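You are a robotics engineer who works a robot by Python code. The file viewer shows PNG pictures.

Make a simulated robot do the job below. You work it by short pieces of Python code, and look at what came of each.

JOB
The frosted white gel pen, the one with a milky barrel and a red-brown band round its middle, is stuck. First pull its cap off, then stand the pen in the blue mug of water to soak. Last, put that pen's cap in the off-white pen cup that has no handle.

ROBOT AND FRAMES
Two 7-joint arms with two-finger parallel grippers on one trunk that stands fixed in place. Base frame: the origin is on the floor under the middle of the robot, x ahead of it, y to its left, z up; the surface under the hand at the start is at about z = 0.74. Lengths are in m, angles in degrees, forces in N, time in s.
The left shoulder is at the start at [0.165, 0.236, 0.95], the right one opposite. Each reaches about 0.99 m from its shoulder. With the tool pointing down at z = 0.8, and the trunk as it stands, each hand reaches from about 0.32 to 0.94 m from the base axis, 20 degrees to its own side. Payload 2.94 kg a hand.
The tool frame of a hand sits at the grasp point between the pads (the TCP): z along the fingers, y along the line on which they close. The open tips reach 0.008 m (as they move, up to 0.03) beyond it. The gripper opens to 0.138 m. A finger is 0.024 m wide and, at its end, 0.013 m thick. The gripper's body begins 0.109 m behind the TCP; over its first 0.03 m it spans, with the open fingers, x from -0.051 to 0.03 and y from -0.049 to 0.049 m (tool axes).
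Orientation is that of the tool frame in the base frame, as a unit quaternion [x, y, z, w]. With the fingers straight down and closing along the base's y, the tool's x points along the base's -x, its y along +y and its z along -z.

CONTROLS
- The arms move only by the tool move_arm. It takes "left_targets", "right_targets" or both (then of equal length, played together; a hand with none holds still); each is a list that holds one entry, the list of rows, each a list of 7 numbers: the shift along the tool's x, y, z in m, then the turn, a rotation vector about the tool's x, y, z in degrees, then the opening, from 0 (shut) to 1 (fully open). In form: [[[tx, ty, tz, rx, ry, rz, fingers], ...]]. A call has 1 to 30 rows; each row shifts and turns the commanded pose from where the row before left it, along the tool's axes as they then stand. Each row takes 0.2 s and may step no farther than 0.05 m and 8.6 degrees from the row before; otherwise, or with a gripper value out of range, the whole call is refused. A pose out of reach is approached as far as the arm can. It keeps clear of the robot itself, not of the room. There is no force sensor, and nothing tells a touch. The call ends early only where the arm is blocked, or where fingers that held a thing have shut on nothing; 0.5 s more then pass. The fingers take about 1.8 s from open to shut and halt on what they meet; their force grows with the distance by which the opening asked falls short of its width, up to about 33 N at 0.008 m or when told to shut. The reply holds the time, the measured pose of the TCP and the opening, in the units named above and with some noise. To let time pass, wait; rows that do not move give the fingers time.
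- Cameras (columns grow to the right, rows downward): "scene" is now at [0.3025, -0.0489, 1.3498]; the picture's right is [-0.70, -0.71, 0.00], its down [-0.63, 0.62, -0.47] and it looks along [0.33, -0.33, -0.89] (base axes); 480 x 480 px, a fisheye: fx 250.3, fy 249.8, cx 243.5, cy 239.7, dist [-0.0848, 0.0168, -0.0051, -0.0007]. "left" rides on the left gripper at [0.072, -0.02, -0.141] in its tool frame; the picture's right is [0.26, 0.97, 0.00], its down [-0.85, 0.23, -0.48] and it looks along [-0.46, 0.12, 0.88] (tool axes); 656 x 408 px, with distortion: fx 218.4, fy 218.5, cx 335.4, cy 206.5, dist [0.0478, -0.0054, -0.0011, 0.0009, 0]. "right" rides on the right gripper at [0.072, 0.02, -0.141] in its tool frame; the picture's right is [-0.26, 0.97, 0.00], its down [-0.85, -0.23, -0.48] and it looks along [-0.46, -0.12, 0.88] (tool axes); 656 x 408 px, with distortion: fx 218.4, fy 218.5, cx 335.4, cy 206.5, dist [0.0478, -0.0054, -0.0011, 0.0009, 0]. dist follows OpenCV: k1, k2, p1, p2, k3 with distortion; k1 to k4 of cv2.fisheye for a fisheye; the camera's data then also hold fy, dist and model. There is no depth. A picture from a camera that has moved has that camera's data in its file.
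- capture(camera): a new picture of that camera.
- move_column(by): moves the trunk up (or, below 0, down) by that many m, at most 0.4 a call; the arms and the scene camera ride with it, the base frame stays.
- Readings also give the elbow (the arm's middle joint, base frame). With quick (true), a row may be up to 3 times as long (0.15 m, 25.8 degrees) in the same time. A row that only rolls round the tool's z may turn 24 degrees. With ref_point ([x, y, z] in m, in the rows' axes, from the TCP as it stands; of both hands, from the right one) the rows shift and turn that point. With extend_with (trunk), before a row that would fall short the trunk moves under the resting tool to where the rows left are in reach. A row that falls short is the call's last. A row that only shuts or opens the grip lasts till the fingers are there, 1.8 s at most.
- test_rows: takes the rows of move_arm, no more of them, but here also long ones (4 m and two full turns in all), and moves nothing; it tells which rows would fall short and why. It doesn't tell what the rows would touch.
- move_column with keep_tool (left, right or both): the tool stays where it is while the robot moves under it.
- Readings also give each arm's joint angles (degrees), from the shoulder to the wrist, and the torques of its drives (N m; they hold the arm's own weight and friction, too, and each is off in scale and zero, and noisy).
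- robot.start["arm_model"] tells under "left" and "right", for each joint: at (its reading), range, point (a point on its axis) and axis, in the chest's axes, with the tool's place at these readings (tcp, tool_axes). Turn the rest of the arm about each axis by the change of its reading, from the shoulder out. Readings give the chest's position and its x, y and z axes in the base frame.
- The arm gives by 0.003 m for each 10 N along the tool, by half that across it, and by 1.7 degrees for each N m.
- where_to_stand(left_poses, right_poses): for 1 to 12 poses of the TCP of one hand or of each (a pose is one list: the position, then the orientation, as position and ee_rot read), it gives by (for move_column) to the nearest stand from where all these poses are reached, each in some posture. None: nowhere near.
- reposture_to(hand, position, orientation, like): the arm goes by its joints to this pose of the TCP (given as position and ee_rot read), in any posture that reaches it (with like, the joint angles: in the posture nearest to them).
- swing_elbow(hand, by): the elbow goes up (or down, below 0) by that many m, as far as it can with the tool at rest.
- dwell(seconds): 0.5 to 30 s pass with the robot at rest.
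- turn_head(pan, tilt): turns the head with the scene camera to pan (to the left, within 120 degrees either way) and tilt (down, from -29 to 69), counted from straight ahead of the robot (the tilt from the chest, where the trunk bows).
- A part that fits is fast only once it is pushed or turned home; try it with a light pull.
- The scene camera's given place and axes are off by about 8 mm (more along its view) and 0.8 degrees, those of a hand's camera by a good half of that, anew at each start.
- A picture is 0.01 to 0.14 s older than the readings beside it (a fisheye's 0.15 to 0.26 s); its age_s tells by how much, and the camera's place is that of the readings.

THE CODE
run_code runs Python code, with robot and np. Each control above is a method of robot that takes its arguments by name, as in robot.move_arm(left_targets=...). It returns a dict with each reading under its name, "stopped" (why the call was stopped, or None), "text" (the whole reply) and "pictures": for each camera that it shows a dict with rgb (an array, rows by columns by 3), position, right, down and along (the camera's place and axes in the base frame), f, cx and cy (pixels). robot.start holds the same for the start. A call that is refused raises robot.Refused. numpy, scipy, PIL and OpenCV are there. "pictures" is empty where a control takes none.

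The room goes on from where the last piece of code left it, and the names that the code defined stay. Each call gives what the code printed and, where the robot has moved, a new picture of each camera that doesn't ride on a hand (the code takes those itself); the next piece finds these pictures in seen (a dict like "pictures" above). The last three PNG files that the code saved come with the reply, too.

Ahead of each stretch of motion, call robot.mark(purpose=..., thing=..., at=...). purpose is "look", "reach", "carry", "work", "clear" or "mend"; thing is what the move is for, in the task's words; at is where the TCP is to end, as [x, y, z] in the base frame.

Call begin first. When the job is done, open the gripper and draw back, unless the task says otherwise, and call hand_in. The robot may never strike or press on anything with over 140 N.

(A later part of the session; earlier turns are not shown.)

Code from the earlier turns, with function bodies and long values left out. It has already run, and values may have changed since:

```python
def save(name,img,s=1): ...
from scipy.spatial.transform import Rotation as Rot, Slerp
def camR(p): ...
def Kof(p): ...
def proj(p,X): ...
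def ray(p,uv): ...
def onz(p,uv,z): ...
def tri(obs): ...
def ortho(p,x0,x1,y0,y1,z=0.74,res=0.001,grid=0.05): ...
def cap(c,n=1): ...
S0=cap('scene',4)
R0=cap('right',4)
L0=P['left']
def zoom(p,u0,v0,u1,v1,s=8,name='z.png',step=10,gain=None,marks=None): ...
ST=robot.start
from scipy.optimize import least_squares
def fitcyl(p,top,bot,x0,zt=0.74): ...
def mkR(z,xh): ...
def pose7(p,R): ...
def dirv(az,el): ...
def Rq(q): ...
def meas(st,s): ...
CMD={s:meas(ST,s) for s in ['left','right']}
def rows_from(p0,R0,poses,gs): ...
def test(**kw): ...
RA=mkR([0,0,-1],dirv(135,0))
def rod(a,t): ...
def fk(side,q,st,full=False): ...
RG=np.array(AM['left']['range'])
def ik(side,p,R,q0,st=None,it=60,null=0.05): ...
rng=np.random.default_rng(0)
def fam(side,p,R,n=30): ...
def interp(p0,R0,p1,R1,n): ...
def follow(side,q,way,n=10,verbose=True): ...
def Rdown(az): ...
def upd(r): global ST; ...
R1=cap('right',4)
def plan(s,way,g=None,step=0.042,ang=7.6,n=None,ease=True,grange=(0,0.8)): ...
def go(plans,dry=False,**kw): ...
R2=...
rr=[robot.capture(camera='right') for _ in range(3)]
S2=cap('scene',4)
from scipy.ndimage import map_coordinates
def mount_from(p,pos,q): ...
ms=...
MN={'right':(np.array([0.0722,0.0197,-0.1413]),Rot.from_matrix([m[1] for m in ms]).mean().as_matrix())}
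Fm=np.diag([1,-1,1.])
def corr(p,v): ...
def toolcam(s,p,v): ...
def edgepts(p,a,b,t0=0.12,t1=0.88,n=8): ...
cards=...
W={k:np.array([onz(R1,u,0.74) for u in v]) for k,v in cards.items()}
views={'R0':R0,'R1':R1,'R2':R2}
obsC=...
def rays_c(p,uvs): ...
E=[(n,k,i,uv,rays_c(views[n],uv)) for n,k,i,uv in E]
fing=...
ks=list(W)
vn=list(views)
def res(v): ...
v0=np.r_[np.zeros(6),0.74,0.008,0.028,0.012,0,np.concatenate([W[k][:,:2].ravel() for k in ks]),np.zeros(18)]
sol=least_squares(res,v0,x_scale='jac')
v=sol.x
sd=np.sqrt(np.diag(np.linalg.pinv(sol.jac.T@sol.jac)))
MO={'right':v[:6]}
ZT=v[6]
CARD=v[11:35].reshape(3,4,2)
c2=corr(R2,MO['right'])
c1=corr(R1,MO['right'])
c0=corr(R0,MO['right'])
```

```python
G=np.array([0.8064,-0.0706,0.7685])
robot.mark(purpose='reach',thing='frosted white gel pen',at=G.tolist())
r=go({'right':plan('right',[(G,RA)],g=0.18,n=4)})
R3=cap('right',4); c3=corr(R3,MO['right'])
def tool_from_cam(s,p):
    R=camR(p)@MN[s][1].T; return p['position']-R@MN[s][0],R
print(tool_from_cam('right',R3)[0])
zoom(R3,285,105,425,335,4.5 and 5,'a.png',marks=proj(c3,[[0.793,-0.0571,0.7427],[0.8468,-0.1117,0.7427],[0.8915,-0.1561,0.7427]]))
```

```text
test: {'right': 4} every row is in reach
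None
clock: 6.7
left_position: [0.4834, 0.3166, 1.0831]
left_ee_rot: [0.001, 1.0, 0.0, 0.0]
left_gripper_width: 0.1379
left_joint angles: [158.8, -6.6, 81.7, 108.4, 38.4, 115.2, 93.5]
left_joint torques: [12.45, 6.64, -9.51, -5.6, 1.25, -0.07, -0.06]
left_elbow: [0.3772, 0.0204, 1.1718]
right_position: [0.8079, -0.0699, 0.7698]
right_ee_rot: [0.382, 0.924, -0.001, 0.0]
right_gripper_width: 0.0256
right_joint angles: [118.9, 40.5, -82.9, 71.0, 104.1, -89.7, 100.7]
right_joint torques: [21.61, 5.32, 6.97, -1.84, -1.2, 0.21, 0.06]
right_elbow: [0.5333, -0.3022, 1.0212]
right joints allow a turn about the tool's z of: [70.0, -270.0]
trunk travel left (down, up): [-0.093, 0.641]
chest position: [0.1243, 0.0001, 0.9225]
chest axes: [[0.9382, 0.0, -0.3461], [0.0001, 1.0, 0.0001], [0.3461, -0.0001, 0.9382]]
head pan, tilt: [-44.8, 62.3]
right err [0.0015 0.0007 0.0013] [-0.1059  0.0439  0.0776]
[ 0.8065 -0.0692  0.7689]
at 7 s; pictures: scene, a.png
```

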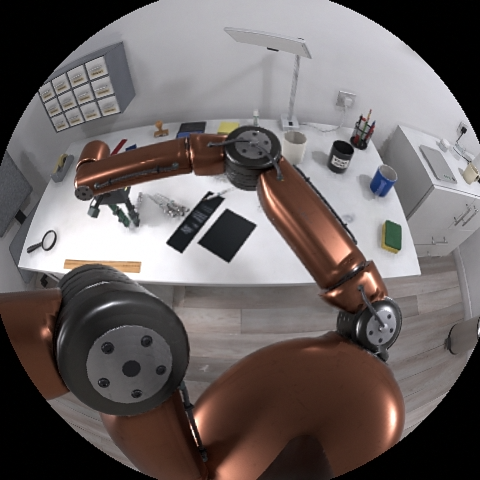

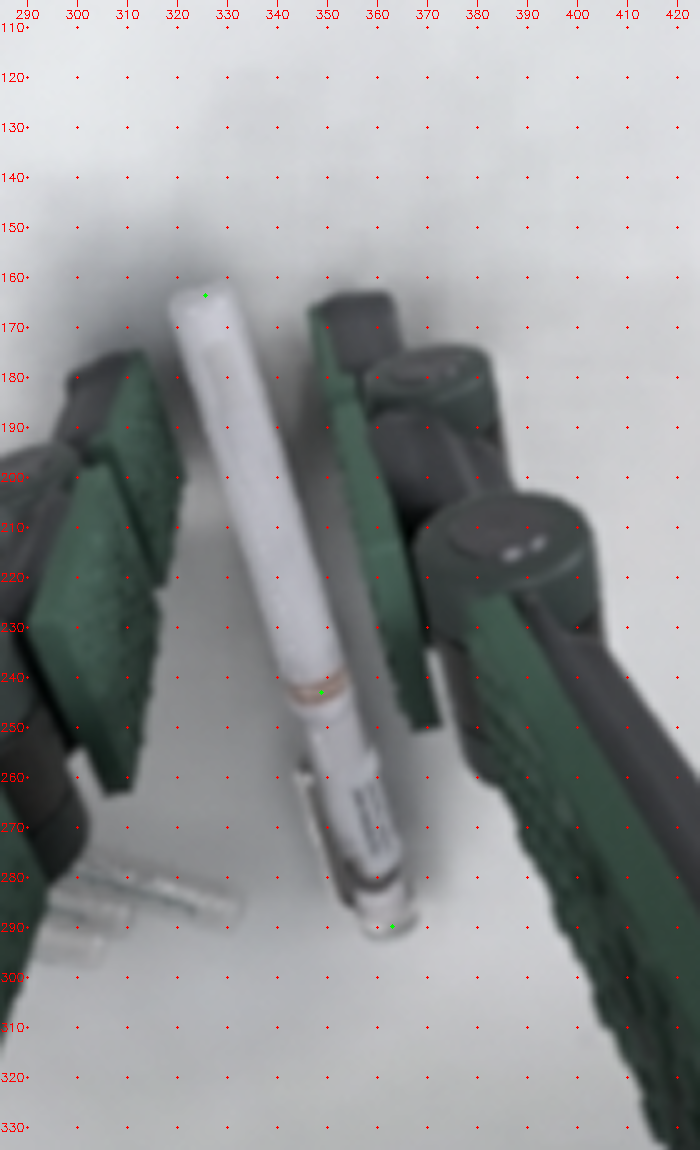

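```python
print(tri([(c2,(351,213.5)),(c3,(348.3,242.3))]), tri([(c2,(333.7,147.3)),(c3,(324.8,162))]))
tc=toolcam('right',R3,MO['right'])
def onplane(p,uv,ax,val): d=ray(p,uv); return p['position']+d*(val-p['position'][ax])/d[ax]
print(onplane(tc,(313.2,174.3),0,0.0117),onplane(tc,(346.2,166),0,0.0117))
G=G+[0,0,-0.0009]
rows=rows_from(*CMD['right'],[(G,RA),(G,RA),(G,RA)],[0.12,0,0])
r=go({'right':(rows,[(G,RA)])})
R4=cap('right',4); print(tool_from_cam('right',R4)[0])
zoom(R4,285,135,425,315,6,'a.png')
```

```text
(array([ 0.8482, -0.1138,  0.7384]), [0.0001963737638223092, 0.00019637376382240624]) (array([ 0.7937, -0.0596,  0.7315]), [0.0005656303105226427, 0.0005656303105226652])
[ 0.0117 -0.013   0.0287] [0.0117 0.0132 0.0281]
test: {'right': 3} every row is in reach
None
clock: 8.3
left_position: [0.4837, 0.3167, 1.0828]
left_ee_rot: [0.001, 1.0, 0.0, 0.0]
left_gripper_width: 0.1379
left_joint angles: [158.8, -6.6, 81.7, 108.4, 38.4, 115.2, 93.5]
left_joint torques: [12.12, 6.7, -9.78, -5.6, 1.14, 0.04, -0.06]
left_elbow: [0.3795, 0.0185, 1.1694]
right_position: [0.8074, -0.0699, 0.7679]
right_ee_rot: [0.382, 0.924, -0.001, 0.0]
right_gripper_width: 0.0105
right_joint angles: [118.8, 40.5, -82.9, 71.2, 104.1, -89.6, 100.7]
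right_joint torques: [22.62, 6.08, 7.02, -2.37, -1.22, 0.03, 0.04]
right_elbow: [0.5343, -0.3002, 1.0195]
right joints allow a turn about the tool's z of: [70.0, -270.0]
trunk travel left (down, up): [-0.093, 0.641]
chest position: [0.1242, 0.0002, 0.9218]
chest axes: [[0.9381, 0.0, -0.3465], [0.0, 1.0, 0.0], [0.3465, 0.0, 0.9381]]
head pan, tilt: [-44.8, 62.3]
right err [0.001  0.0007 0.0003] [-0.1059  0.0439  0.0776]
[ 0.8064 -0.0686  0.7681]
at 8 s; pictures: scene, a.png
```

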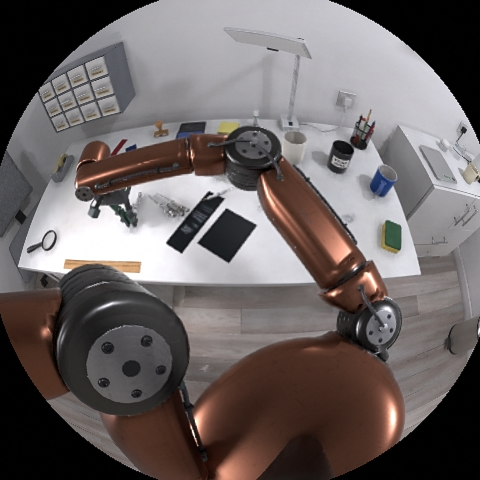

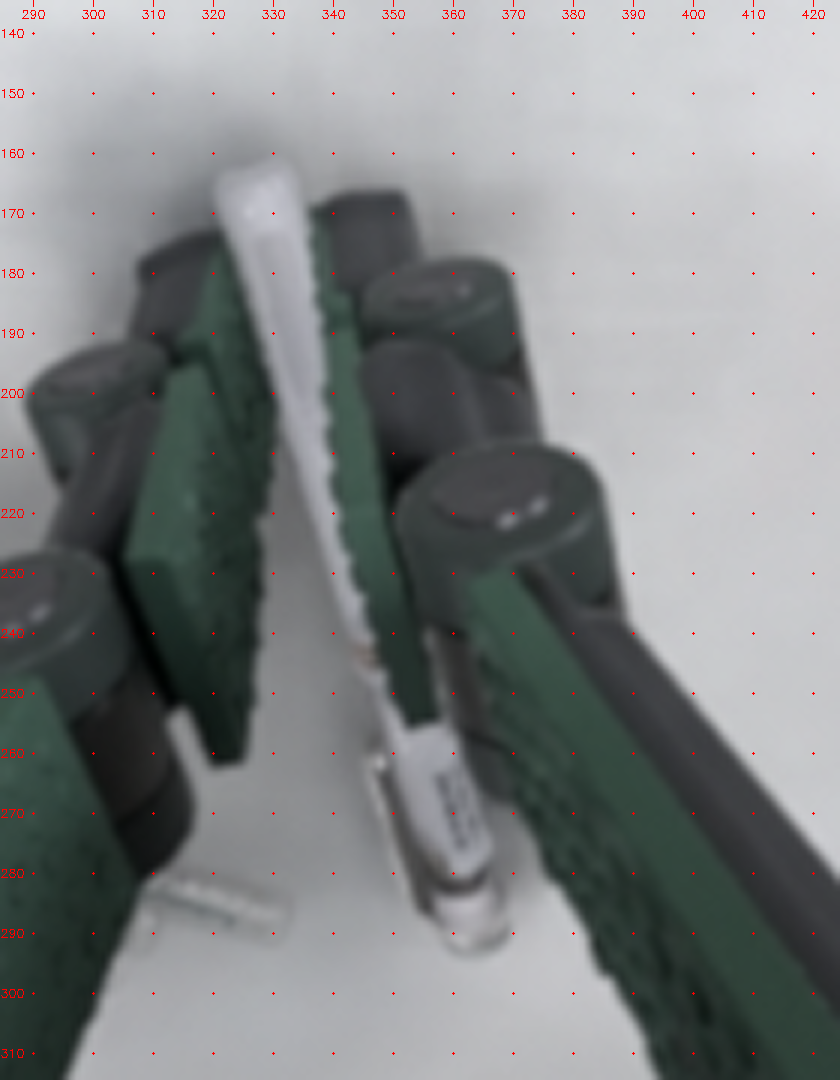

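```python
tc=toolcam('right',R4,MO['right'])
print('pen in tool',onplane(tc,(327.3,163),2,0.025),onplane(tc,(364,290.5),2,0.025))
CUP=np.array([0.6424,-0.6309,0.834]); MUG=np.array([0.3276,-0.7711,0.830])
print('cup');fam('left',CUP+[0,0,.04]-0.045*dirv(-66,0),mkR(dirv(-66,-10),[0,0,1]),30)
def meet(pR,azL,elL,pitch):
    xR=dirv(azL,elL); h=dirv(azL+90,0); dn=np.cross(h,xR); dn*=-np.sign(dn[2])
    zR=h*np.cos(np.radians(pitch))+dn*np.sin(np.radians(pitch))
    RB=mkR(zR,xR); RL=mkR(xR,-RB[:,1]); capend=np.array(pR)+RB@[-0.123,0,0.025]
    return RB,RL,capend
for pR,azL,elL in [([.64,-.17,.88],-70,-20),([.64,-.17,.88],-85,-15)]:
    RB,RL,ce=meet(pR,azL,elL,50); print(pR,azL,elL,ce)
    follow('right',np.array(ST['right_joint angles']),[([.79,-.075,.83],RA),(pR,RB)])
    test(right=[([.80,-.07,.83],RA),(pR,RB)])
    fam('left',ce-0.12*RL[:,2],RL,25)
```

```text
pen in tool [0.0186 0.0004 0.025 ] [-0.1216 -0.0007  0.025 ]
cup
[116 -14 -82  47   8 -18 -93] [ 0.45 -0.01  0.9 ] dq 186.0
[116 -14 -82  47   8 -18 -92] [ 0.45 -0.01  0.91] dq 186.0
[118 -14 -85  46   6 -17 -87] [ 0.45 -0.01  0.91] dq 180.0
[118 -14 -85  46   6 -17 -86] [ 0.45 -0.01  0.91] dq 179.0
[ 130  -12 -106   41  -17  -10  -35] [ 0.44 -0.02  0.97] dq 188.0
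[ 136  -14 -115   36  -40   -7    1] [ 0.43 -0.03  1.  ] dq 197.0
[ 108  -20  -38   35 -137   22    6] [ 0.43 -0.02  0.88] dq 175.0
[ 118  -15  -60   34 -125   16   24] [ 0.44 -0.02  0.92] dq 164.0
[ 121  -14  -68   34 -122   14   30] [ 0.44 -0.02  0.94] dq 160.0
[ 127  -13  -80   34 -117   10   41] [ 0.44 -0.02  0.97] dq 162.0
[ 127  -13  -80   34 -117   10   41] [ 0.44 -0.02  0.97] dq 162.0
[ 129  -13  -83   34 -117    9   45] [ 0.43 -0.03  0.97] dq 165.0
[ 130  -13  -84   34 -117    9   46] [ 0.43 -0.03  0.98] dq 166.0
[0.64, -0.17, 0.88] -70 -20 [ 0.6133 -0.0497  0.9041]
   [124  43 -83  73 109 -93 101] [ 0.52 -0.31  1.06] err 0.000 margin 22 turn 0
   [107  98 -67 141  88 -49 -25] [ 0.3  -0.58  1.04] err 0.000 margin 3 turn 150
every row is in reach
[ 170   -6  141  123  -71 -114  103] [0.34 0.01 1.19] dq 230.0
[-33 122  54 130   9  14 -37] [0.28 0.56 1.07] dq 192.0
[-27 123  48 132  16  13 -44] [0.27 0.56 1.08] dq 186.0
[-26 123  47 132  17  13 -44] [0.27 0.56 1.08] dq 185.0
[-18 124  39 134  28  12 -54] [0.27 0.55 1.1 ] dq 177.0
[-10 125  32 136  39  12 -63] [0.26 0.55 1.11] dq 169.0
[ 60  52   1 122 -85  70  42] [0.41 0.49 0.77] dq 124.0
[ 60  51   1 122 -86  71  42] [0.41 0.49 0.76] dq 124.0
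[ 60  50   2 122 -86  71  43] [0.41 0.48 0.76] dq 125.0
[ 61  66  -9 122 -77  54  39] [0.38 0.54 0.83] dq 115.0
[ 62  72 -14 122 -73  48  37] [0.37 0.56 0.86] dq 111.0
[ 94  96 -66 128 -37  21   6] [0.31 0.58 1.01] dq 148.0
[ 96  96 -69 129 -35  20   4] [0.31 0.58 1.01] dq 150.0
[105  97 -79 130 -29  18  -2] [0.3  0.58 1.03] dq 161.0
[0.64, -0.17, 0.88] -85 -15 [ 0.6452 -0.0453  0.8933]
   [124  43 -83  73 109 -93 101] [ 0.52 -0.31  1.06] err 0.000 margin 22 turn 0
   [114  92 -73 144  73 -64   0] [ 0.33 -0.56  1.05] err 0.017 margin 0 turn 138
every row is in reach
[ -19  147   34   99 -139  -52  123] [0.34 0.45 1.16] dq 178.0
[ 96  88 -59 117 160 -37 172] [0.36 0.56 1.  ] dq 152.0
[ 96  88 -59 117 160 -37 172] [0.36 0.56 1.  ] dq 152.0
[ 97  88 -60 117 161 -37 171] [0.36 0.56 1.  ] dq 152.0
[ 151   80 -130  108 -155  -42  131] [0.35 0.5  1.14] dq 211.0
[ 151   80 -130  108 -155  -42  131] [0.35 0.5  1.14] dq 211.0
[ 151   80 -130  108 -155  -42  131] [0.35 0.5  1.14] dq 212.0
[-34 135  42 112  35  42 -69] [0.33 0.51 1.1 ] dq 193.0
[-32 136  40 112  36  43 -70] [0.33 0.51 1.1 ] dq 191.0
[ 60  47  -5 101 -69  73  11] [0.42 0.46 0.74] dq 107.0
[ 60  50  -7 101 -66  70  10] [0.41 0.47 0.75] dq 105.0
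[ 60  50  -7 101 -66  70   9] [0.41 0.48 0.76] dq 104.0
[ 61  60 -17 102 -56  60   4] [0.4  0.51 0.8 ] dq 99.0
at 8 s; pictures: scene
```

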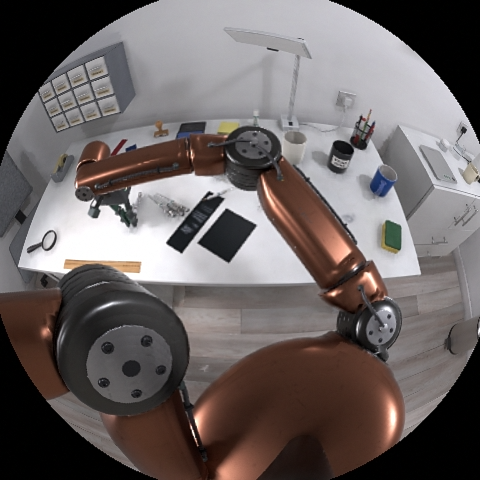

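```python
print('wall',onz(L0,(655,188),0),onz(L0,(365,292),0),onz(L0,(520,238),0))
pR=np.array([.715,-.15,.885]);RB,RL,ce=meet(pR,-80,-12,58);print(ce)
follow('right',np.array(ST['right_joint angles']),[([.79,-.075,.83],RA),(pR,RB)])
pre=ce-0.13*RL[:,2]
qL0=np.array(ST['left_joint angles'])
for seed in ([62,40,-5,101,-66,70,10],[70,58,-35,100,-45,50,10]):
    qL1,e,el=ik('left',pre,RL,seed);print(pre,qL1.round(),e,el)
    for t in np.linspace(0,1,9):
        p,R,pts,_=fk('left',qL0+(qL1-qL0)*t,ST,True); print('  ',round(t,2),p.round(3),R[:,2].round(2),pts[3].round(2),pts[5].round(2))
    follow('left',qL1,[(ce,RL),(ce-0.08*RL[:,2],RL),([.66,-.3,.92],mkR(dirv(-75,-15),[0.3,0,1])),(CUP+[0,0,.04]-0.045*dirv(-66,0),mkR(dirv(-66,-10),[0,0,1]))])
Rl=RA@Rot.from_rotvec(Rot.from_matrix(RA.T@RB).as_rotvec()*0.03).as_matrix()
pl=plan('right',[([.803,-.072,.805],Rl),(np.array([.775,-.095,.865]),RA@Rot.from_rotvec(Rot.from_matrix(RA.T@RB).as_rotvec()*0.35).as_matrix()),(pR,RB)])
for p,R in pl[1]: print(p.round(3),(p+R@[-.123,0,.025]).round(3))
go({'right':pl},dry=True)
```

```text
wall [0.4573 2.2035 0.    ] [1.7356 0.9059 0.    ] [0.9568 1.7282 0.    ]
[ 0.7064 -0.0249  0.8898]
   [124  43 -83  73 109 -93 101] [ 0.52 -0.31  1.06] err 0.000 margin 22 turn 0
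   [115  80 -72 125  87 -68 -20] [ 0.4  -0.52  1.05] err 0.000 margin 19 turn 143
[0.6843 0.1004 0.9169] [ 59.  54. -11.  95. -60.  63.  10.] 1.666717359141365e-16 [0.4002 0.496  0.7667]
   0.0 [0.482 0.318 1.084] [-0. -0. -1.] [0.38 0.02 1.17] [0.48 0.32 1.34]
   0.12 [0.41  0.414 1.072] [-0.31  0.14 -0.94] [0.45 0.07 1.14] [0.49 0.38 1.31]
   0.25 [0.32  0.457 1.1  ] [-0.64  0.15 -0.75] [0.5  0.13 1.09] [0.49 0.42 1.29]
   0.38 [0.254 0.438 1.163] [-0.89  0.01 -0.45] [0.53 0.19 1.03] [0.48 0.44 1.28]
   0.5 [0.246 0.364 1.235] [-0.96 -0.26 -0.11] [0.55 0.26 0.96] [0.49 0.43 1.26]
   0.62 [0.314 0.26  1.274] [-0.81 -0.57  0.15] [0.54 0.32 0.9 ] [0.52 0.41 1.24]
   0.75 [0.441 0.16  1.242] [-0.48 -0.84  0.23] [0.51 0.38 0.84] [0.57 0.38 1.18]
   0.88 [0.582 0.099 1.119] [-0.11 -0.99  0.09] [0.46 0.44 0.79] [0.61 0.35 1.09]
   1.0 [0.684 0.1   0.917] [ 0.17 -0.96 -0.21] [0.4  0.5  0.77] [0.64 0.35 0.97]
   [ 69  48 -29  94 -65  49  12] [0.45 0.45 0.78] err 0.000 margin 48 turn 0
   [ 64  58 -25  96 -55  52   7] [0.41 0.5  0.8 ] err 0.000 margin 48 turn 0
   [102  31 -58  87 -97  29  18] [0.55 0.27 0.91] err 0.000 margin 45 turn 41
   [ 123  -14  -72   34 -120   13   33] [ 0.44 -0.02  0.95] err 0.000 margin 9 turn 18
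[0.6843 0.1004 0.9169] [ 62.  68. -27.  98. -42.  51.  -1.] 1.8721575266799657e-16 [0.383  0.5393 0.8326]
   0.0 [0.482 0.318 1.084] [-0. -0. -1.] [0.38 0.02 1.17] [0.48 0.32 1.34]
   0.12 [0.406 0.43  1.081] [-0.25  0.17 -0.95] [0.45 0.08 1.14] [0.47 0.39 1.33]
   0.25 [0.304 0.481 1.116] [-0.58  0.21 -0.78] [0.5  0.15 1.1 ] [0.45 0.43 1.32]
   0.38 [0.223 0.458 1.186] [-0.86  0.09 -0.49] [0.53 0.22 1.05] [0.45 0.43 1.31]
   0.5 [0.208 0.37  1.266] [-0.97 -0.17 -0.15] [0.54 0.29 0.99] [0.46 0.41 1.31]
   0.62 [0.279 0.248 1.31 ] [-0.85 -0.51  0.12] [0.53 0.36 0.93] [0.5  0.38 1.28]
   0.75 [0.419 0.137 1.273] [-0.53 -0.82  0.22] [0.49 0.43 0.88] [0.56 0.35 1.22]
   0.88 [0.576 0.079 1.135] [-0.14 -0.99  0.1 ] [0.44 0.49 0.85] [0.61 0.33 1.11]
   1.0 [0.684 0.1   0.917] [ 0.17 -0.96 -0.21] [0.38 0.54 0.83] [0.64 0.35 0.97]
   [ 74  56 -41  95 -52  40   5] [0.45 0.47 0.83] err 0.000 margin 46 turn 0
   [ 68  65 -35  98 -44  45   0] [0.41 0.52 0.84] err 0.000 margin 46 turn 0
   [108  34 -67  87 -91  22  19] [0.54 0.28 0.95] err 0.000 margin 44 turn 41
   [ 124  -14  -72   34 -120   12   34] [ 0.44 -0.02  0.95] err 0.000 margin 9 turn 18
[ 0.804 -0.071  0.795] [ 0.895 -0.155  0.772]
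[ 0.8   -0.073  0.816] [ 0.899 -0.149  0.796]
[ 0.796 -0.076  0.831] [ 0.902 -0.142  0.815]
[ 0.792 -0.08   0.842] [ 0.905 -0.133  0.831]
[ 0.787 -0.084  0.851] [ 0.906 -0.123  0.845]
[ 0.783 -0.088  0.858] [ 0.906 -0.111  0.856]
[ 0.778 -0.092  0.863] [ 0.903 -0.098  0.866]
[ 0.773 -0.096  0.866] [ 0.898 -0.085  0.873]
[ 0.769 -0.1    0.869] [ 0.891 -0.073  0.879]
[ 0.764 -0.104  0.871] [ 0.881 -0.061  0.884]
[ 0.76  -0.108  0.874] [ 0.87  -0.051  0.888]
[ 0.755 -0.112  0.876] [ 0.857 -0.041  0.892]
[ 0.751 -0.117  0.878] [ 0.843 -0.033  0.895]
[ 0.746 -0.121  0.88 ] [ 0.827 -0.027  0.897]
[ 0.741 -0.125  0.881] [ 0.811 -0.022  0.898]
[ 0.736 -0.13   0.882] [ 0.793 -0.019  0.898]
[ 0.732 -0.134  0.883] [ 0.775 -0.017  0.898]
[ 0.727 -0.138  0.884] [ 0.756 -0.017  0.896]
[ 0.722 -0.143  0.885] [ 0.736 -0.019  0.894]
[ 0.717 -0.148  0.885] [ 0.716 -0.022  0.892]
[ 0.715 -0.15   0.885] [ 0.706 -0.025  0.89 ]
test: {'right': 21} every row is in reach
at 8 s; pictures: scene
```

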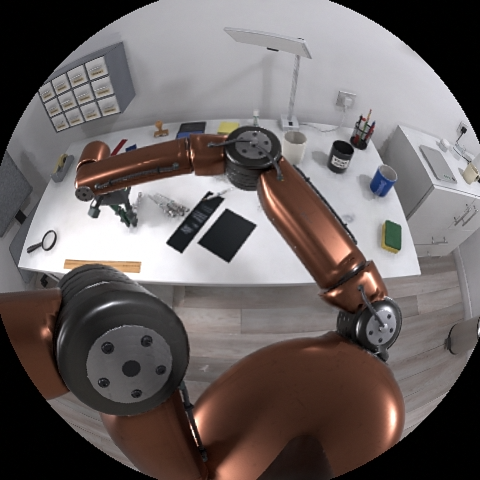

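```python
robot.mark(purpose='carry',thing='frosted white gel pen',at=pR.tolist())
r=go({'right':pl})
R5=cap('right',4);S5=cap('scene',4); print(tool_from_cam('right',R5)[0])
zoom(R5,285,135,425,315,5,'a.png'); save('b.png',R5['rgb'],2)
```

```text
test: {'right': 21} every row is in reach
None
clock: 13.0
left_position: [0.4838, 0.3166, 1.0828]
left_ee_rot: [0.001, 1.0, 0.0, 0.0]
left_gripper_width: 0.1379
left_joint angles: [158.9, -6.6, 81.7, 108.4, 38.4, 115.2, 93.5]
left_joint torques: [12.44, 5.99, -9.59, -5.69, 1.14, -0.07, -0.01]
left_elbow: [0.3795, 0.0185, 1.1694]
right_position: [0.7156, -0.1505, 0.8853]
right_ee_rot: [0.714, -0.637, 0.099, -0.274]
right_gripper_width: 0.0105
right_joint angles: [117.9, 80.7, -74.9, 125.6, 87.3, -66.6, -19.8]
right_joint torques: [14.49, 3.79, 8.75, -4.44, -2.13, 0.51, 0.03]
right_elbow: [0.3951, -0.5165, 1.0551]
right joints allow a turn about the tool's z of: [190.0, -150.0]
trunk travel left (down, up): [-0.093, 0.641]
chest position: [0.1245, 0.0001, 0.9215]
chest axes: [[0.9379, 0.0001, -0.347], [-0.0001, 1.0, 0.0002], [0.347, -0.0001, 0.9379]]
head pan, tilt: [-44.8, 62.3]
right err [ 0.0006 -0.0005  0.0003] [-0.0314  0.077  -0.0206]
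[ 0.7148 -0.1492  0.8845]
at 13 s; pictures: scene, a.png, b.png
```

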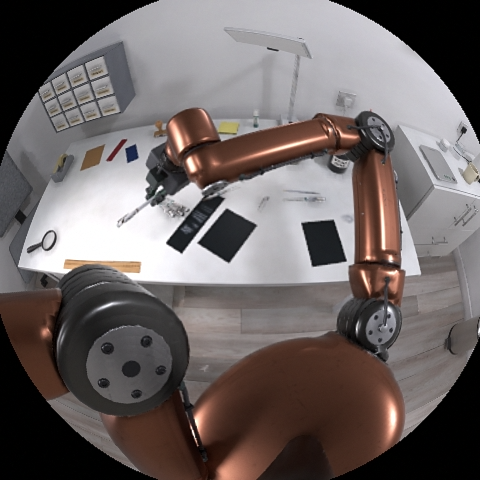

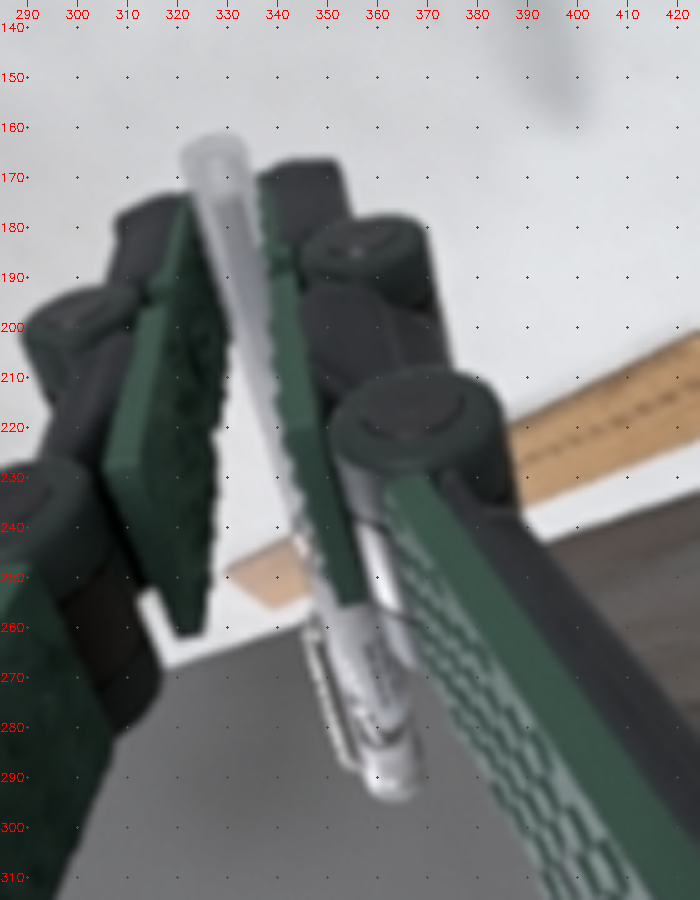

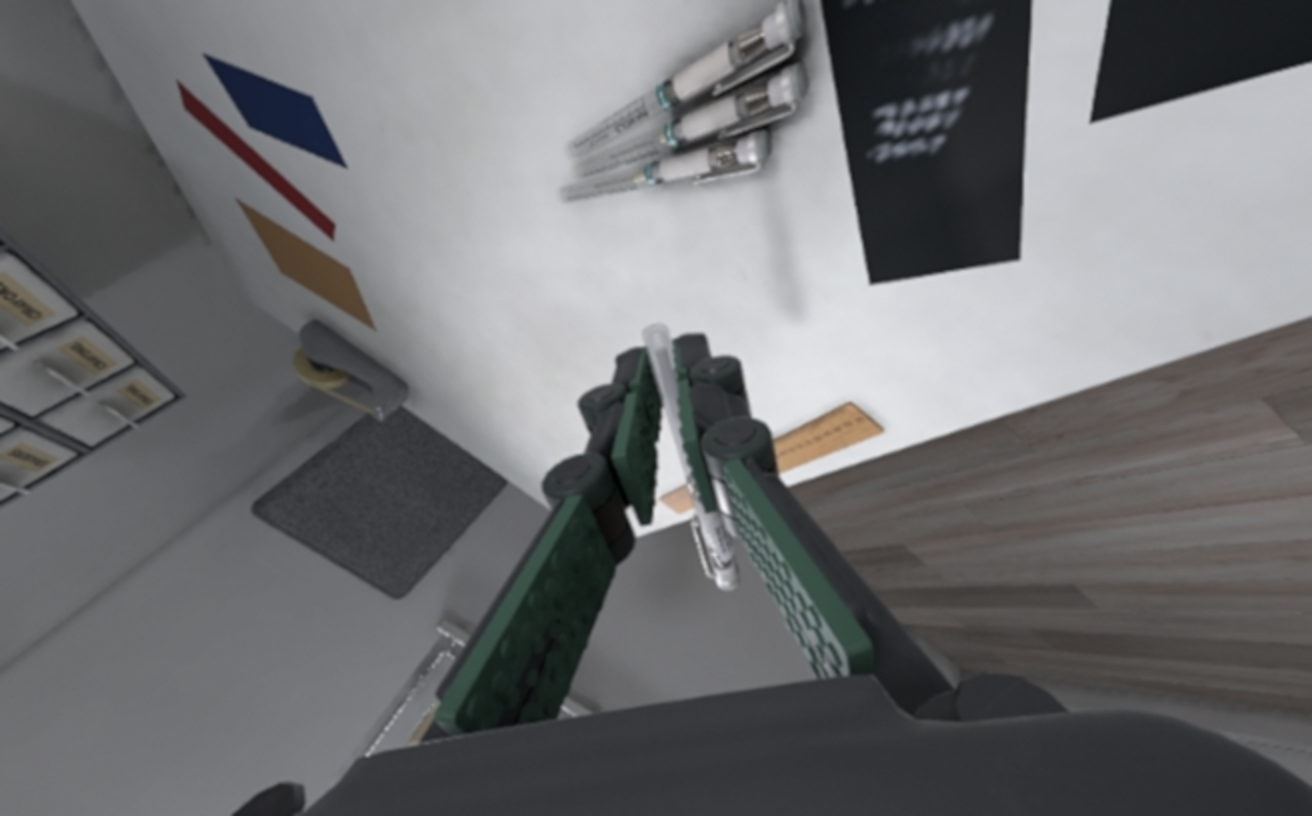

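```python
def pathstats(side,qa,qb,n=17):
    F=[fk(side,qa+(qb-qa)*t,ST,True) for t in np.linspace(0,1,n)]
    P_=np.array([f[0] for f in F]); a,b=P_[0],P_[-1]; t=np.clip((P_-a)@(b-a)/((b-a)@(b-a)),0,1)
    dev=np.linalg.norm(P_-a-t[:,None]*(b-a),axis=1).max(); L=np.linalg.norm(np.diff(P_,axis=0),axis=1).sum()
    rot=sum(np.degrees(Rot.from_matrix(F[i][1].T@F[i+1][1]).magnitude()) for i in range(n-1))
    return dev,L,rot,P_[:,2].min(),min(f[2][3][2] for f in F)
def allsol(side,p,R,n=120):
    out=[]
    for i in range(n):
        q,e,el=ik(side,p,R,rng.uniform(RG[:,0],RG[:,1]),it=30,null=0)
        if e<1e-3: out.append((q,el))
    return out
RL2=RL@np.diag([-1,-1,1.])
for nm,RR in [('up',RL),('down',RL2)]:
    o=[(pathstats('left',qL0,q),q,el) for q,el in allsol('left',pre,RR)]
    o.sort(key=lambda a:a[0][1])
    print(nm)
    for s,q,el in o[:14]: print('  ',np.round(s,2),q.round().astype(int),el.round(2))
test(left=[(pre,RL2)]);test(left=[(pre,RL)])
```

```text
up
   [  0.16   0.79 190.26   0.92   0.69] [  70    8   38   95 -108  115   15] [0.47 0.23 0.69]
   [  0.17   0.82 190.35   0.92   0.68] [  67   14   31   95 -101  108   17] [0.46 0.28 0.68]
   [  0.18   0.84 190.58   0.92   0.68] [ 65  17  27  94 -98 103  17] [0.45 0.3  0.68]
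   [  0.19   0.87 191.02   0.92   0.68] [ 63  22  22  94 -93  98  18] [0.45 0.33 0.68]
   [  0.2    0.9  191.45   0.92   0.69] [ 62  25  18  94 -89  94  18] [0.44 0.35 0.69]
   [  0.21   0.93 191.95   0.92   0.69] [ 61  29  15  94 -86  90  18] [0.44 0.37 0.69]
   [  0.21   0.94 192.15   0.92   0.69] [ 60  30  13  94 -85  88  18] [0.43 0.38 0.69]
   [  0.22   0.96 192.65   0.92   0.7 ] [ 60  34  10  94 -81  85  17] [0.43 0.4  0.7 ]
   [  0.23   1.01 193.46   0.92   0.71] [ 59  39   5  94 -76  79  16] [0.42 0.43 0.71]
   [  0.26   1.09 195.01   0.92   0.74] [ 58  48  -4  95 -67  70  13] [0.41 0.47 0.74]
   [  0.27   1.11 195.26   0.92   0.75] [ 58  50  -6  95 -65  68  12] [0.41 0.48 0.75]
   [  0.39   1.22 274.43   0.91   1.17] [ 153   13  147   95  -72 -115  109] [0.45 0.13 1.17]
   [  0.39   1.22 274.43   0.91   1.17] [ 153   13  147   95  -72 -115  109] [0.45 0.13 1.17]
   [  0.31   1.24 197.62   0.92   0.81] [ 60  63 -21  97 -50  55   4] [0.39 0.53 0.81]
down
   [  0.16   0.79 217.17   0.92   0.69] [  70    8   38   95 -108  115 -165] [0.47 0.23 0.69]
   [  0.16   0.79 217.18   0.92   0.69] [  70    8   38   95 -108  115 -165] [0.47 0.23 0.69]
   [  0.16   0.79 217.2    0.92   0.69] [  70    8   38   95 -108  115 -165] [0.47 0.23 0.69]
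   [  0.17   0.79 217.33   0.92   0.69] [  70    8   37   95 -107  114 -165] [0.46 0.24 0.69]
   [  0.17   0.81 218.01   0.92   0.69] [  68   11   34   95 -104  111 -164] [0.46 0.26 0.69]
   [  0.18   0.83 219.38   0.92   0.68] [  66   16   28   94  -99  105 -163] [0.45 0.29 0.68]
   [  0.18   0.84 219.42   0.92   0.68] [  65   16   28   94  -99  105 -163] [0.45 0.29 0.68]
   [  0.18   0.84 219.83   0.92   0.68] [  65   18   26   94  -97  103 -163] [0.45 0.3  0.68]
   [  0.19   0.88 221.48   0.92   0.68] [  63   23   21   94  -92   97 -162] [0.45 0.33 0.68]
   [  0.2    0.91 222.99   0.92   0.69] [  61   27   16   94  -88   92 -162] [0.44 0.36 0.69]
   [  0.23   0.99 226.32   0.92   0.71] [  59   37    7   94  -78   81 -163] [0.42 0.41 0.71]
   [  0.23   1.01 227.1    0.92   0.71] [  59   39    5   94  -76   79 -164] [0.42 0.43 0.71]
   [  0.26   1.09 230.03   0.92   0.74] [  58   47   -4   95  -68   70 -167] [0.41 0.47 0.74]
   [  0.26   1.1  230.34   0.92   0.74] [  58   48   -5   95  -67   69 -167] [0.41 0.47 0.74]
left hand would fall short: row 1 (row 1: joint 3, 6 at its end (1 is at the shoulder); short by 0.022 m and 5.0 degrees; another posture of the arm reaches the last pose; with extend_with the robot looks for a place from which the rows are in reach)
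left hand would fall short: row 1 (row 1: joint 1, 6 at its end (1 is at the shoulder); short by 0.272 m and 132.0 degrees; another posture of the arm reaches the last pose; with extend_with the robot looks for a place from which the rows are in reach)
at 13 s; pictures: scene
```

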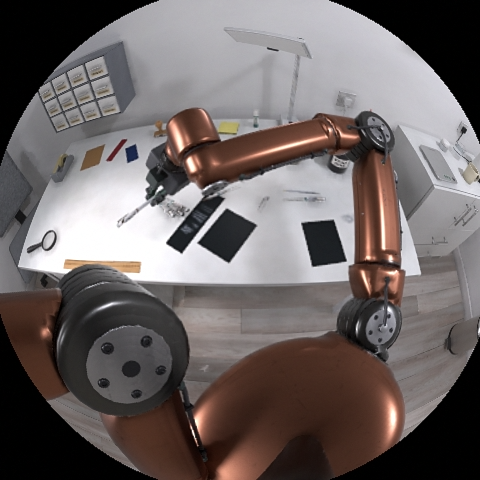

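```python
qL1,e,el=ik('left',pre,RL,[66,16,28,94,-99,104,17],null=0);print(qL1,e,el,pathstats('left',qL0,qL1))
dm=min(np.linalg.norm(fk('left',qL0+(qL1-qL0)*t,ST)[0]-ce) for t in np.linspace(0,1,41));print(dm);assert dm>0.11
robot.mark(purpose='reach',thing="the pen's cap",at=(ce-0.008*RL[:,2]).tolist())
r=robot.reposture_to(hand='left',position=pre.tolist(),orientation=pose7(pre,RL)[3:],like=qL1.tolist()); upd(r)
CMD['left']=(pre,RL)
L6=cap('left',4);R6=cap('right',4);S6=cap('scene',4)
print(pre,tool_from_cam('left',L6)[0],tool_from_cam('right',R6)[0])
save('a.png',L6['rgb'],2); save('b.png',R6['rgb'],2)
```

```text
[ 65.4836  16.1025  27.9939  94.4766 -98.6288 104.6305  17.1757] 3.584666017879191e-17 [0.4541 0.2913 0.6827] (np.float64(0.1772961831657106), np.float64(0.834807080282707), np.float64(190.5069434971096), np.float64(0.9168637525128359), np.float64(0.68273315708591))
0.12999999999999992
None
clock: 20.3
left_position: [0.6845, 0.0994, 0.9168]
left_ee_rot: [0.764, -0.148, 0.224, 0.587]
left_gripper_width: 0.1379
left_joint angles: [74.9, 80.8, -52.5, 103.3, -17.4, 40.7, -20.0]
left_joint torques: [15.05, 16.82, 14.74, 0.32, 1.42, -0.38, -0.05]
left_elbow: [0.3681, 0.5622, 0.9176]
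right_position: [0.7152, -0.1512, 0.8848]
right_ee_rot: [0.714, -0.637, 0.099, -0.274]
right_gripper_width: 0.0105
right_joint angles: [117.9, 80.9, -74.8, 125.6, 87.4, -66.6, -19.9]
right_joint torques: [14.9, 3.35, 8.63, -4.93, -2.06, 0.47, 0.06]
right_elbow: [0.3957, -0.5207, 1.0564]
trunk travel left (down, up): [-0.093, 0.641]
chest position: [0.1246, 0.0002, 0.9196]
chest axes: [[0.9375, 0.0, -0.3481], [0.0, 1.0, -0.0001], [0.3481, 0.0001, 0.9375]]
head pan, tilt: [-44.8, 62.3]
[0.6843 0.1004 0.9169] [0.6846 0.1    0.9164] [ 0.715  -0.1498  0.8844]
at 20 s; pictures: scene, a.png, b.png
```

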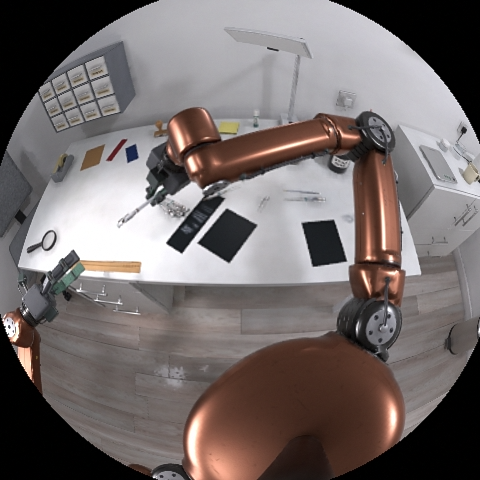

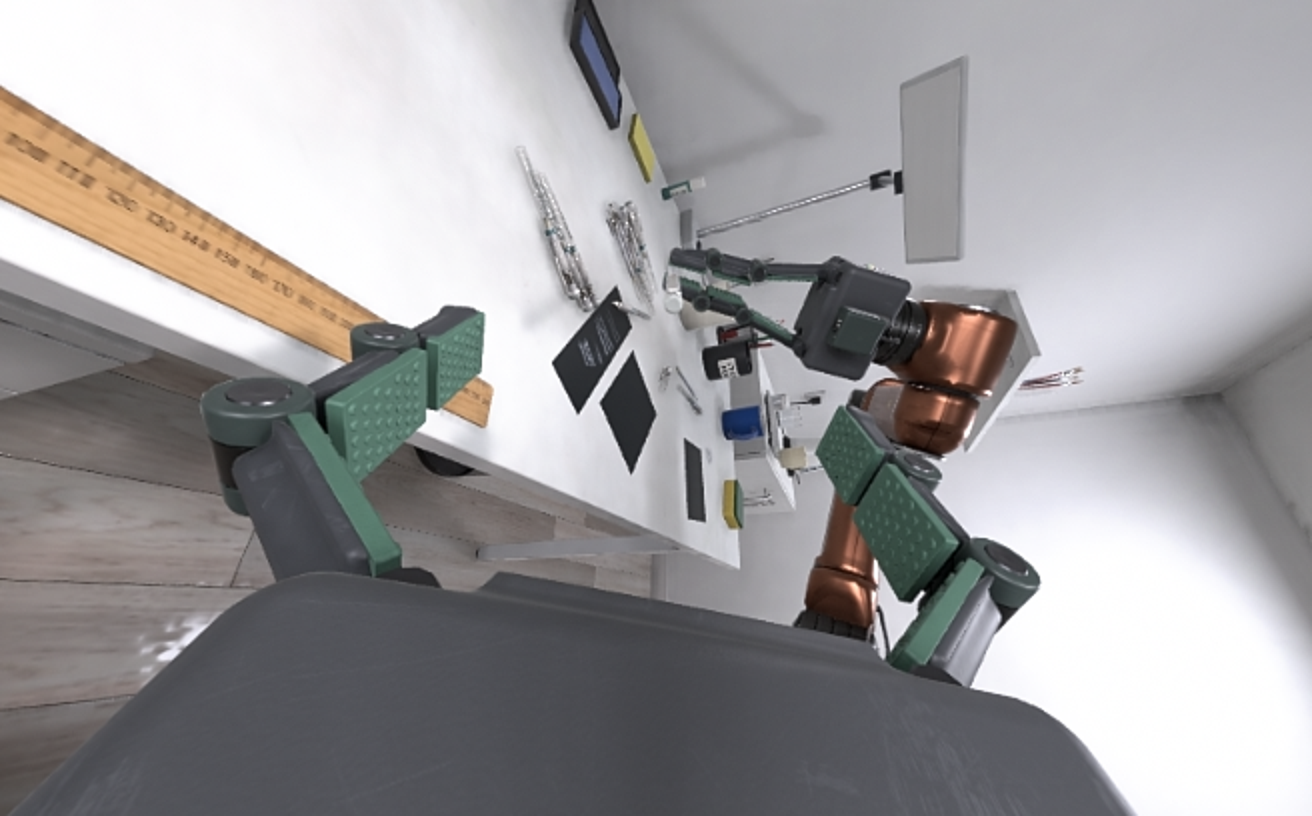

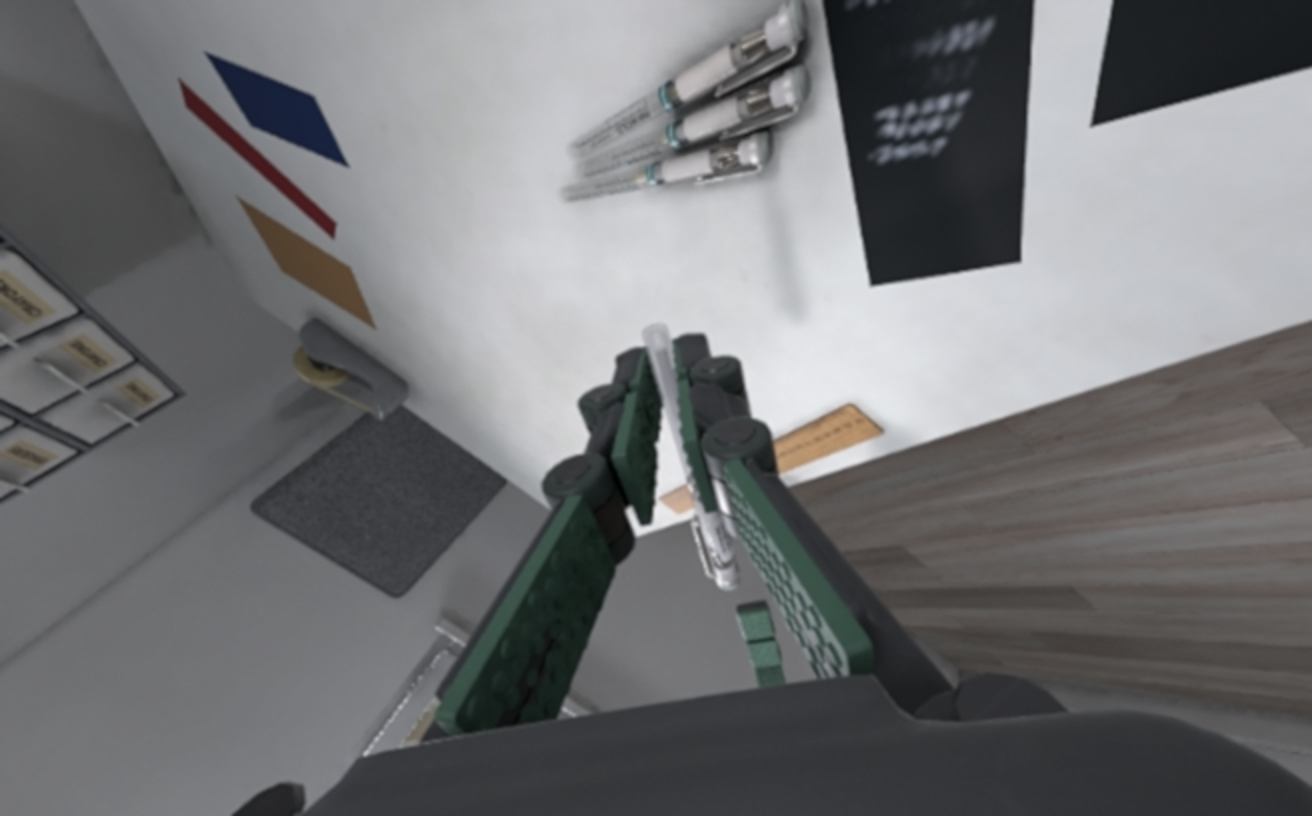

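```python
CW=np.array([[list(c)+[ZT] for c in cc] for cc in CARD]).reshape(-1,3)
print(proj(L6,CW).round(1)); print('cap end',proj(L6,ce))
tcl=toolcam('left',L6,np.zeros(6))
FP=np.array([[sx*0.0117,sy*0.06895,0.008] for sy in(-1,1) for sx in (1,-1)]); print(proj(tcl,FP))
zoom(L6,225,110,435,270,7,'a.png',marks=np.r_[proj(L6,CW),proj(tcl,FP),proj(L6,ce)])
zoom(L6,310,115,370,170,16,'b.png',step=5,marks=proj(L6,ce))
```

```text
[[353.1 262.6]
 [344.1 261. ]
 [341.9 219.8]
 [350.7 226. ]
 [315.6 239.8]
 [299.3 203.3]
 [316.  176.3]
 [328.1 208.6]
 [288.5 210.2]
 [274.7 183.5]
 [305.2 146.5]
 [316.2 163.9]]
cap end [[336.0737 156.0109]]
[[244.123  161.7566]
 [242.0129 191.4876]
 [425.7342 207.421 ]
 [412.7715 231.5318]]
at 20 s; pictures: a.png, b.png
```

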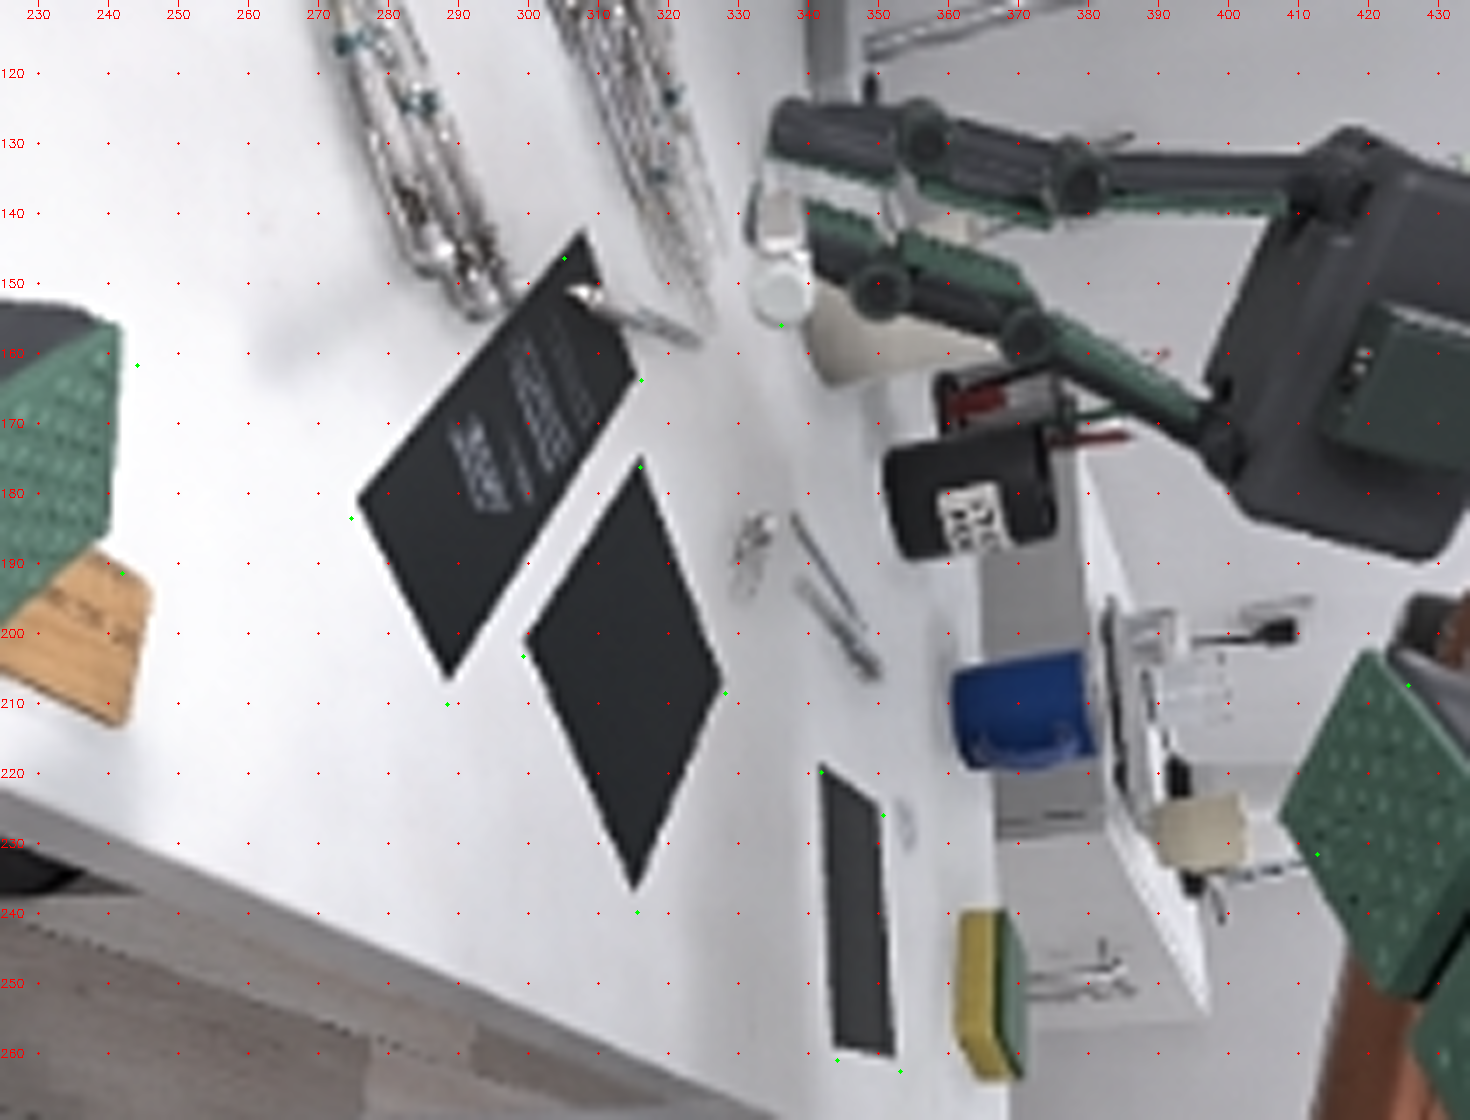

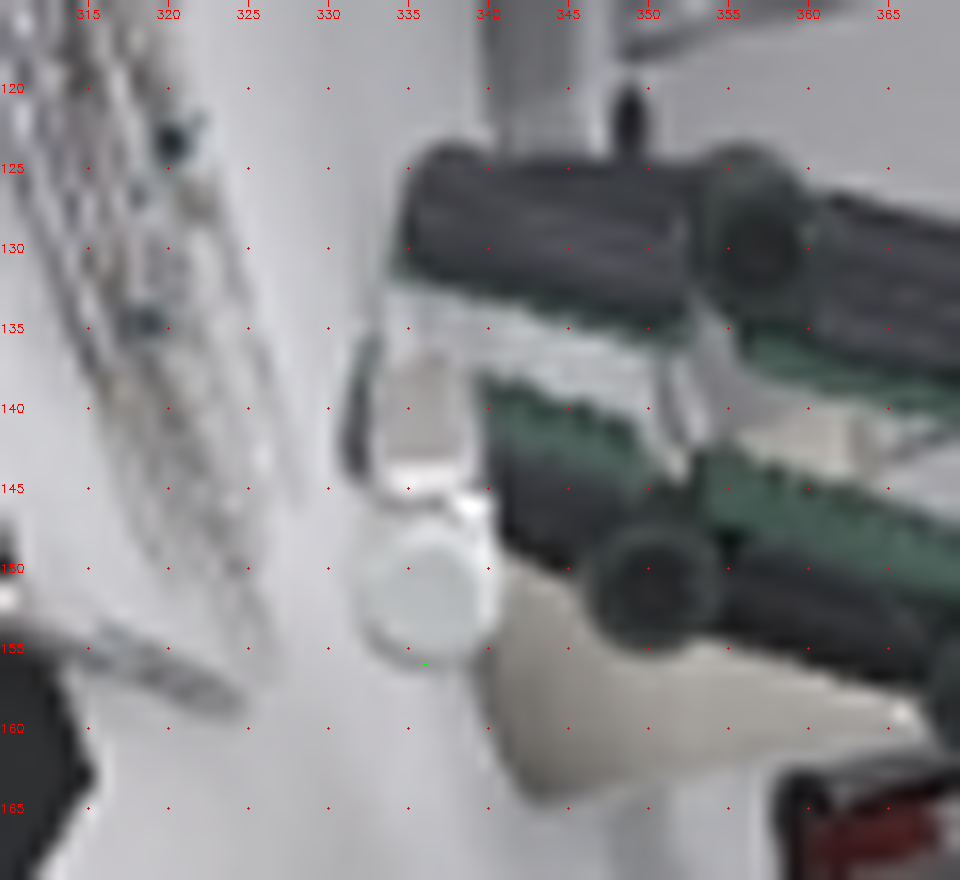

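```python
fo=[(241.8,155.8),(240.2,185.5),(420,202),(407.2,226.3)]
co={0:(352.5,260.7),1:(343.7,259),2:(341.8,218.2),3:(350,224.6),4:(315,237),5:(299.2,200.7),6:(316,174.5),7:(327.8,206.7),8:(288.5,207.2),9:(275.3,181)}
def resL(v):
    return np.r_[v[:3]/0.005,v[3:6]/0.008,((proj(toolcam('left',L6,v),FP)-fo)/0.5).ravel(),((proj(corr(L6,v),CW[list(co)])-list(co.values()))/0.7).ravel()]
s_=least_squares(resL,np.zeros(6),x_scale='jac');MO['left']=s_.x;print(s_.x,s_.fun.round(1))
l6=corr(L6,MO['left']);r6=corr(R6,MO['right'])
X,e=tri([(l6,(336.1,151.7)),(r6,(363,291.5))]);print(X,e,ce)
pl_,Rl_=tool_from_cam('left',L6);pr_,Rr_=tool_from_cam('right',R6)
print('cap end in left tool',Rl_.T@(X-pl_),'right tool',Rr_.T@(X-pr_))
tcl=toolcam('left',L6,MO['left']);print(onplane(tcl,(336.1,151.7),2,0.131),onplane(tcl,(336.8,135),2,0.241))
print('grip pt in left tool',Rl_.T@(pr_+Rr_@[-0.012,0,0.025]-pl_))
print('lamp',tri([(l6,(453,131)),(S0,(311,58))]),tri([(l6,(480,130)),(S0,(304,42))]),tri([(l6,(450,42)),(S0,(236,41))]))
print(proj(l6,[MUG,[MUG[0],MUG[1],ZT]]))
```

```text
[ 0.0041  0.0041 -0.0037 -0.0022 -0.0052 -0.006 ] [ 0.8  0.8 -0.7 -0.3 -0.7 -0.7  0.5  0.4 -0.2 -0.3 -0.2  0.4  0.4 -0.4
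  0.4  0.2 -0.1 -0.  -0.  -0.   0.9 -0.2  0.1  0.4 -0.3  0.1 -0.1 -0.2
  0.1 -0.1 -0.7  0.2 -1.3 -0.4]
[ 0.7073 -0.0283  0.8916] [0.0002702928255713096, 0.0002702928255712849] [ 0.7064 -0.0249  0.8898]
cap end in left tool [0.0018 0.0026 0.1326] right tool [-0.1198 -0.0014  0.0224]
[0.0019 0.0026 0.131 ] [0.002  0.0032 0.241 ]
grip pt in left tool [0.0002 0.0003 0.2405]
lamp (array([ 0.6369, -0.6371,  1.1425]), [0.004739834141121355, 0.004739834141120794]) (array([ 0.6271, -0.5766,  1.204 ]), [0.0050106462886290335, 0.00501064628862902]) (array([ 0.8889, -0.6026,  1.1422]), [0.005548929913871784, 0.0055489299138718395])
[[380.9528 209.8659]
 [362.6646 212.3261]]
at 20 s; pictures: none, as the robot has not moved
```

```python
pG=pre+RL@[0.0015,0.0018,0.1315-0.009]
robot.mark(purpose='reach',thing="the pen's cap",at=pG.tolist())
r=go({'left':plan('left',[(pG,RL)],g=0.22,n=8,grange=(0,0.9))})
L7=cap('left',4);R7=cap('right',4);S7=cap('scene',4)
print(pG,tool_from_cam('left',L7)[0],tool_from_cam('right',R7)[0])
zoom(L7,295,120,395,230,9,'a.png');zoom(R7,315,235,405,325,9,'b.png');zoom(S7,80,180,170,260,10,'c.png')
```

```text
test: {'left': 8} every row is in reach
None
clock: 22.5
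left_position: [0.7063, -0.0174, 0.8931]
left_ee_rot: [0.763, -0.149, 0.226, 0.587]
left_gripper_width: 0.0301
left_joint angles: [85.5, 66.9, -62.9, 100.5, -25.0, 29.0, -14.3]
left_joint torques: [17.95, 13.7, 15.27, 1.65, 1.35, -0.72, -0.03]
left_elbow: [0.4467, 0.5, 0.901]
right_position: [0.7152, -0.1511, 0.8847]
right_ee_rot: [0.714, -0.637, 0.099, -0.274]
right_gripper_width: 0.0105
right_joint angles: [117.9, 80.9, -74.8, 125.6, 87.4, -66.6, -19.9]
right_joint torques: [14.7, 4.06, 8.32, -4.77, -2.02, 0.46, 0.07]
right_elbow: [0.3957, -0.5207, 1.0564]
left joints allow a turn about the tool's z of: [190.0, -260.0]
trunk travel left (down, up): [-0.093, 0.641]
chest position: [0.1247, 0.0001, 0.9195]
chest axes: [[0.9374, 0.0, -0.3482], [0.0, 1.0, 0.0], [0.3482, 0.0, 0.9374]]
head pan, tilt: [-44.8, 62.3]
left err [ 0.0008  0.0007 -0.0006] [ 0.0649 -0.0947 -0.0149]
[ 0.7055 -0.0181  0.8937] [ 0.7073 -0.0178  0.8928] [ 0.7149 -0.1498  0.8844]
at 23 s; pictures: scene, a.png, b.png, c.png
```

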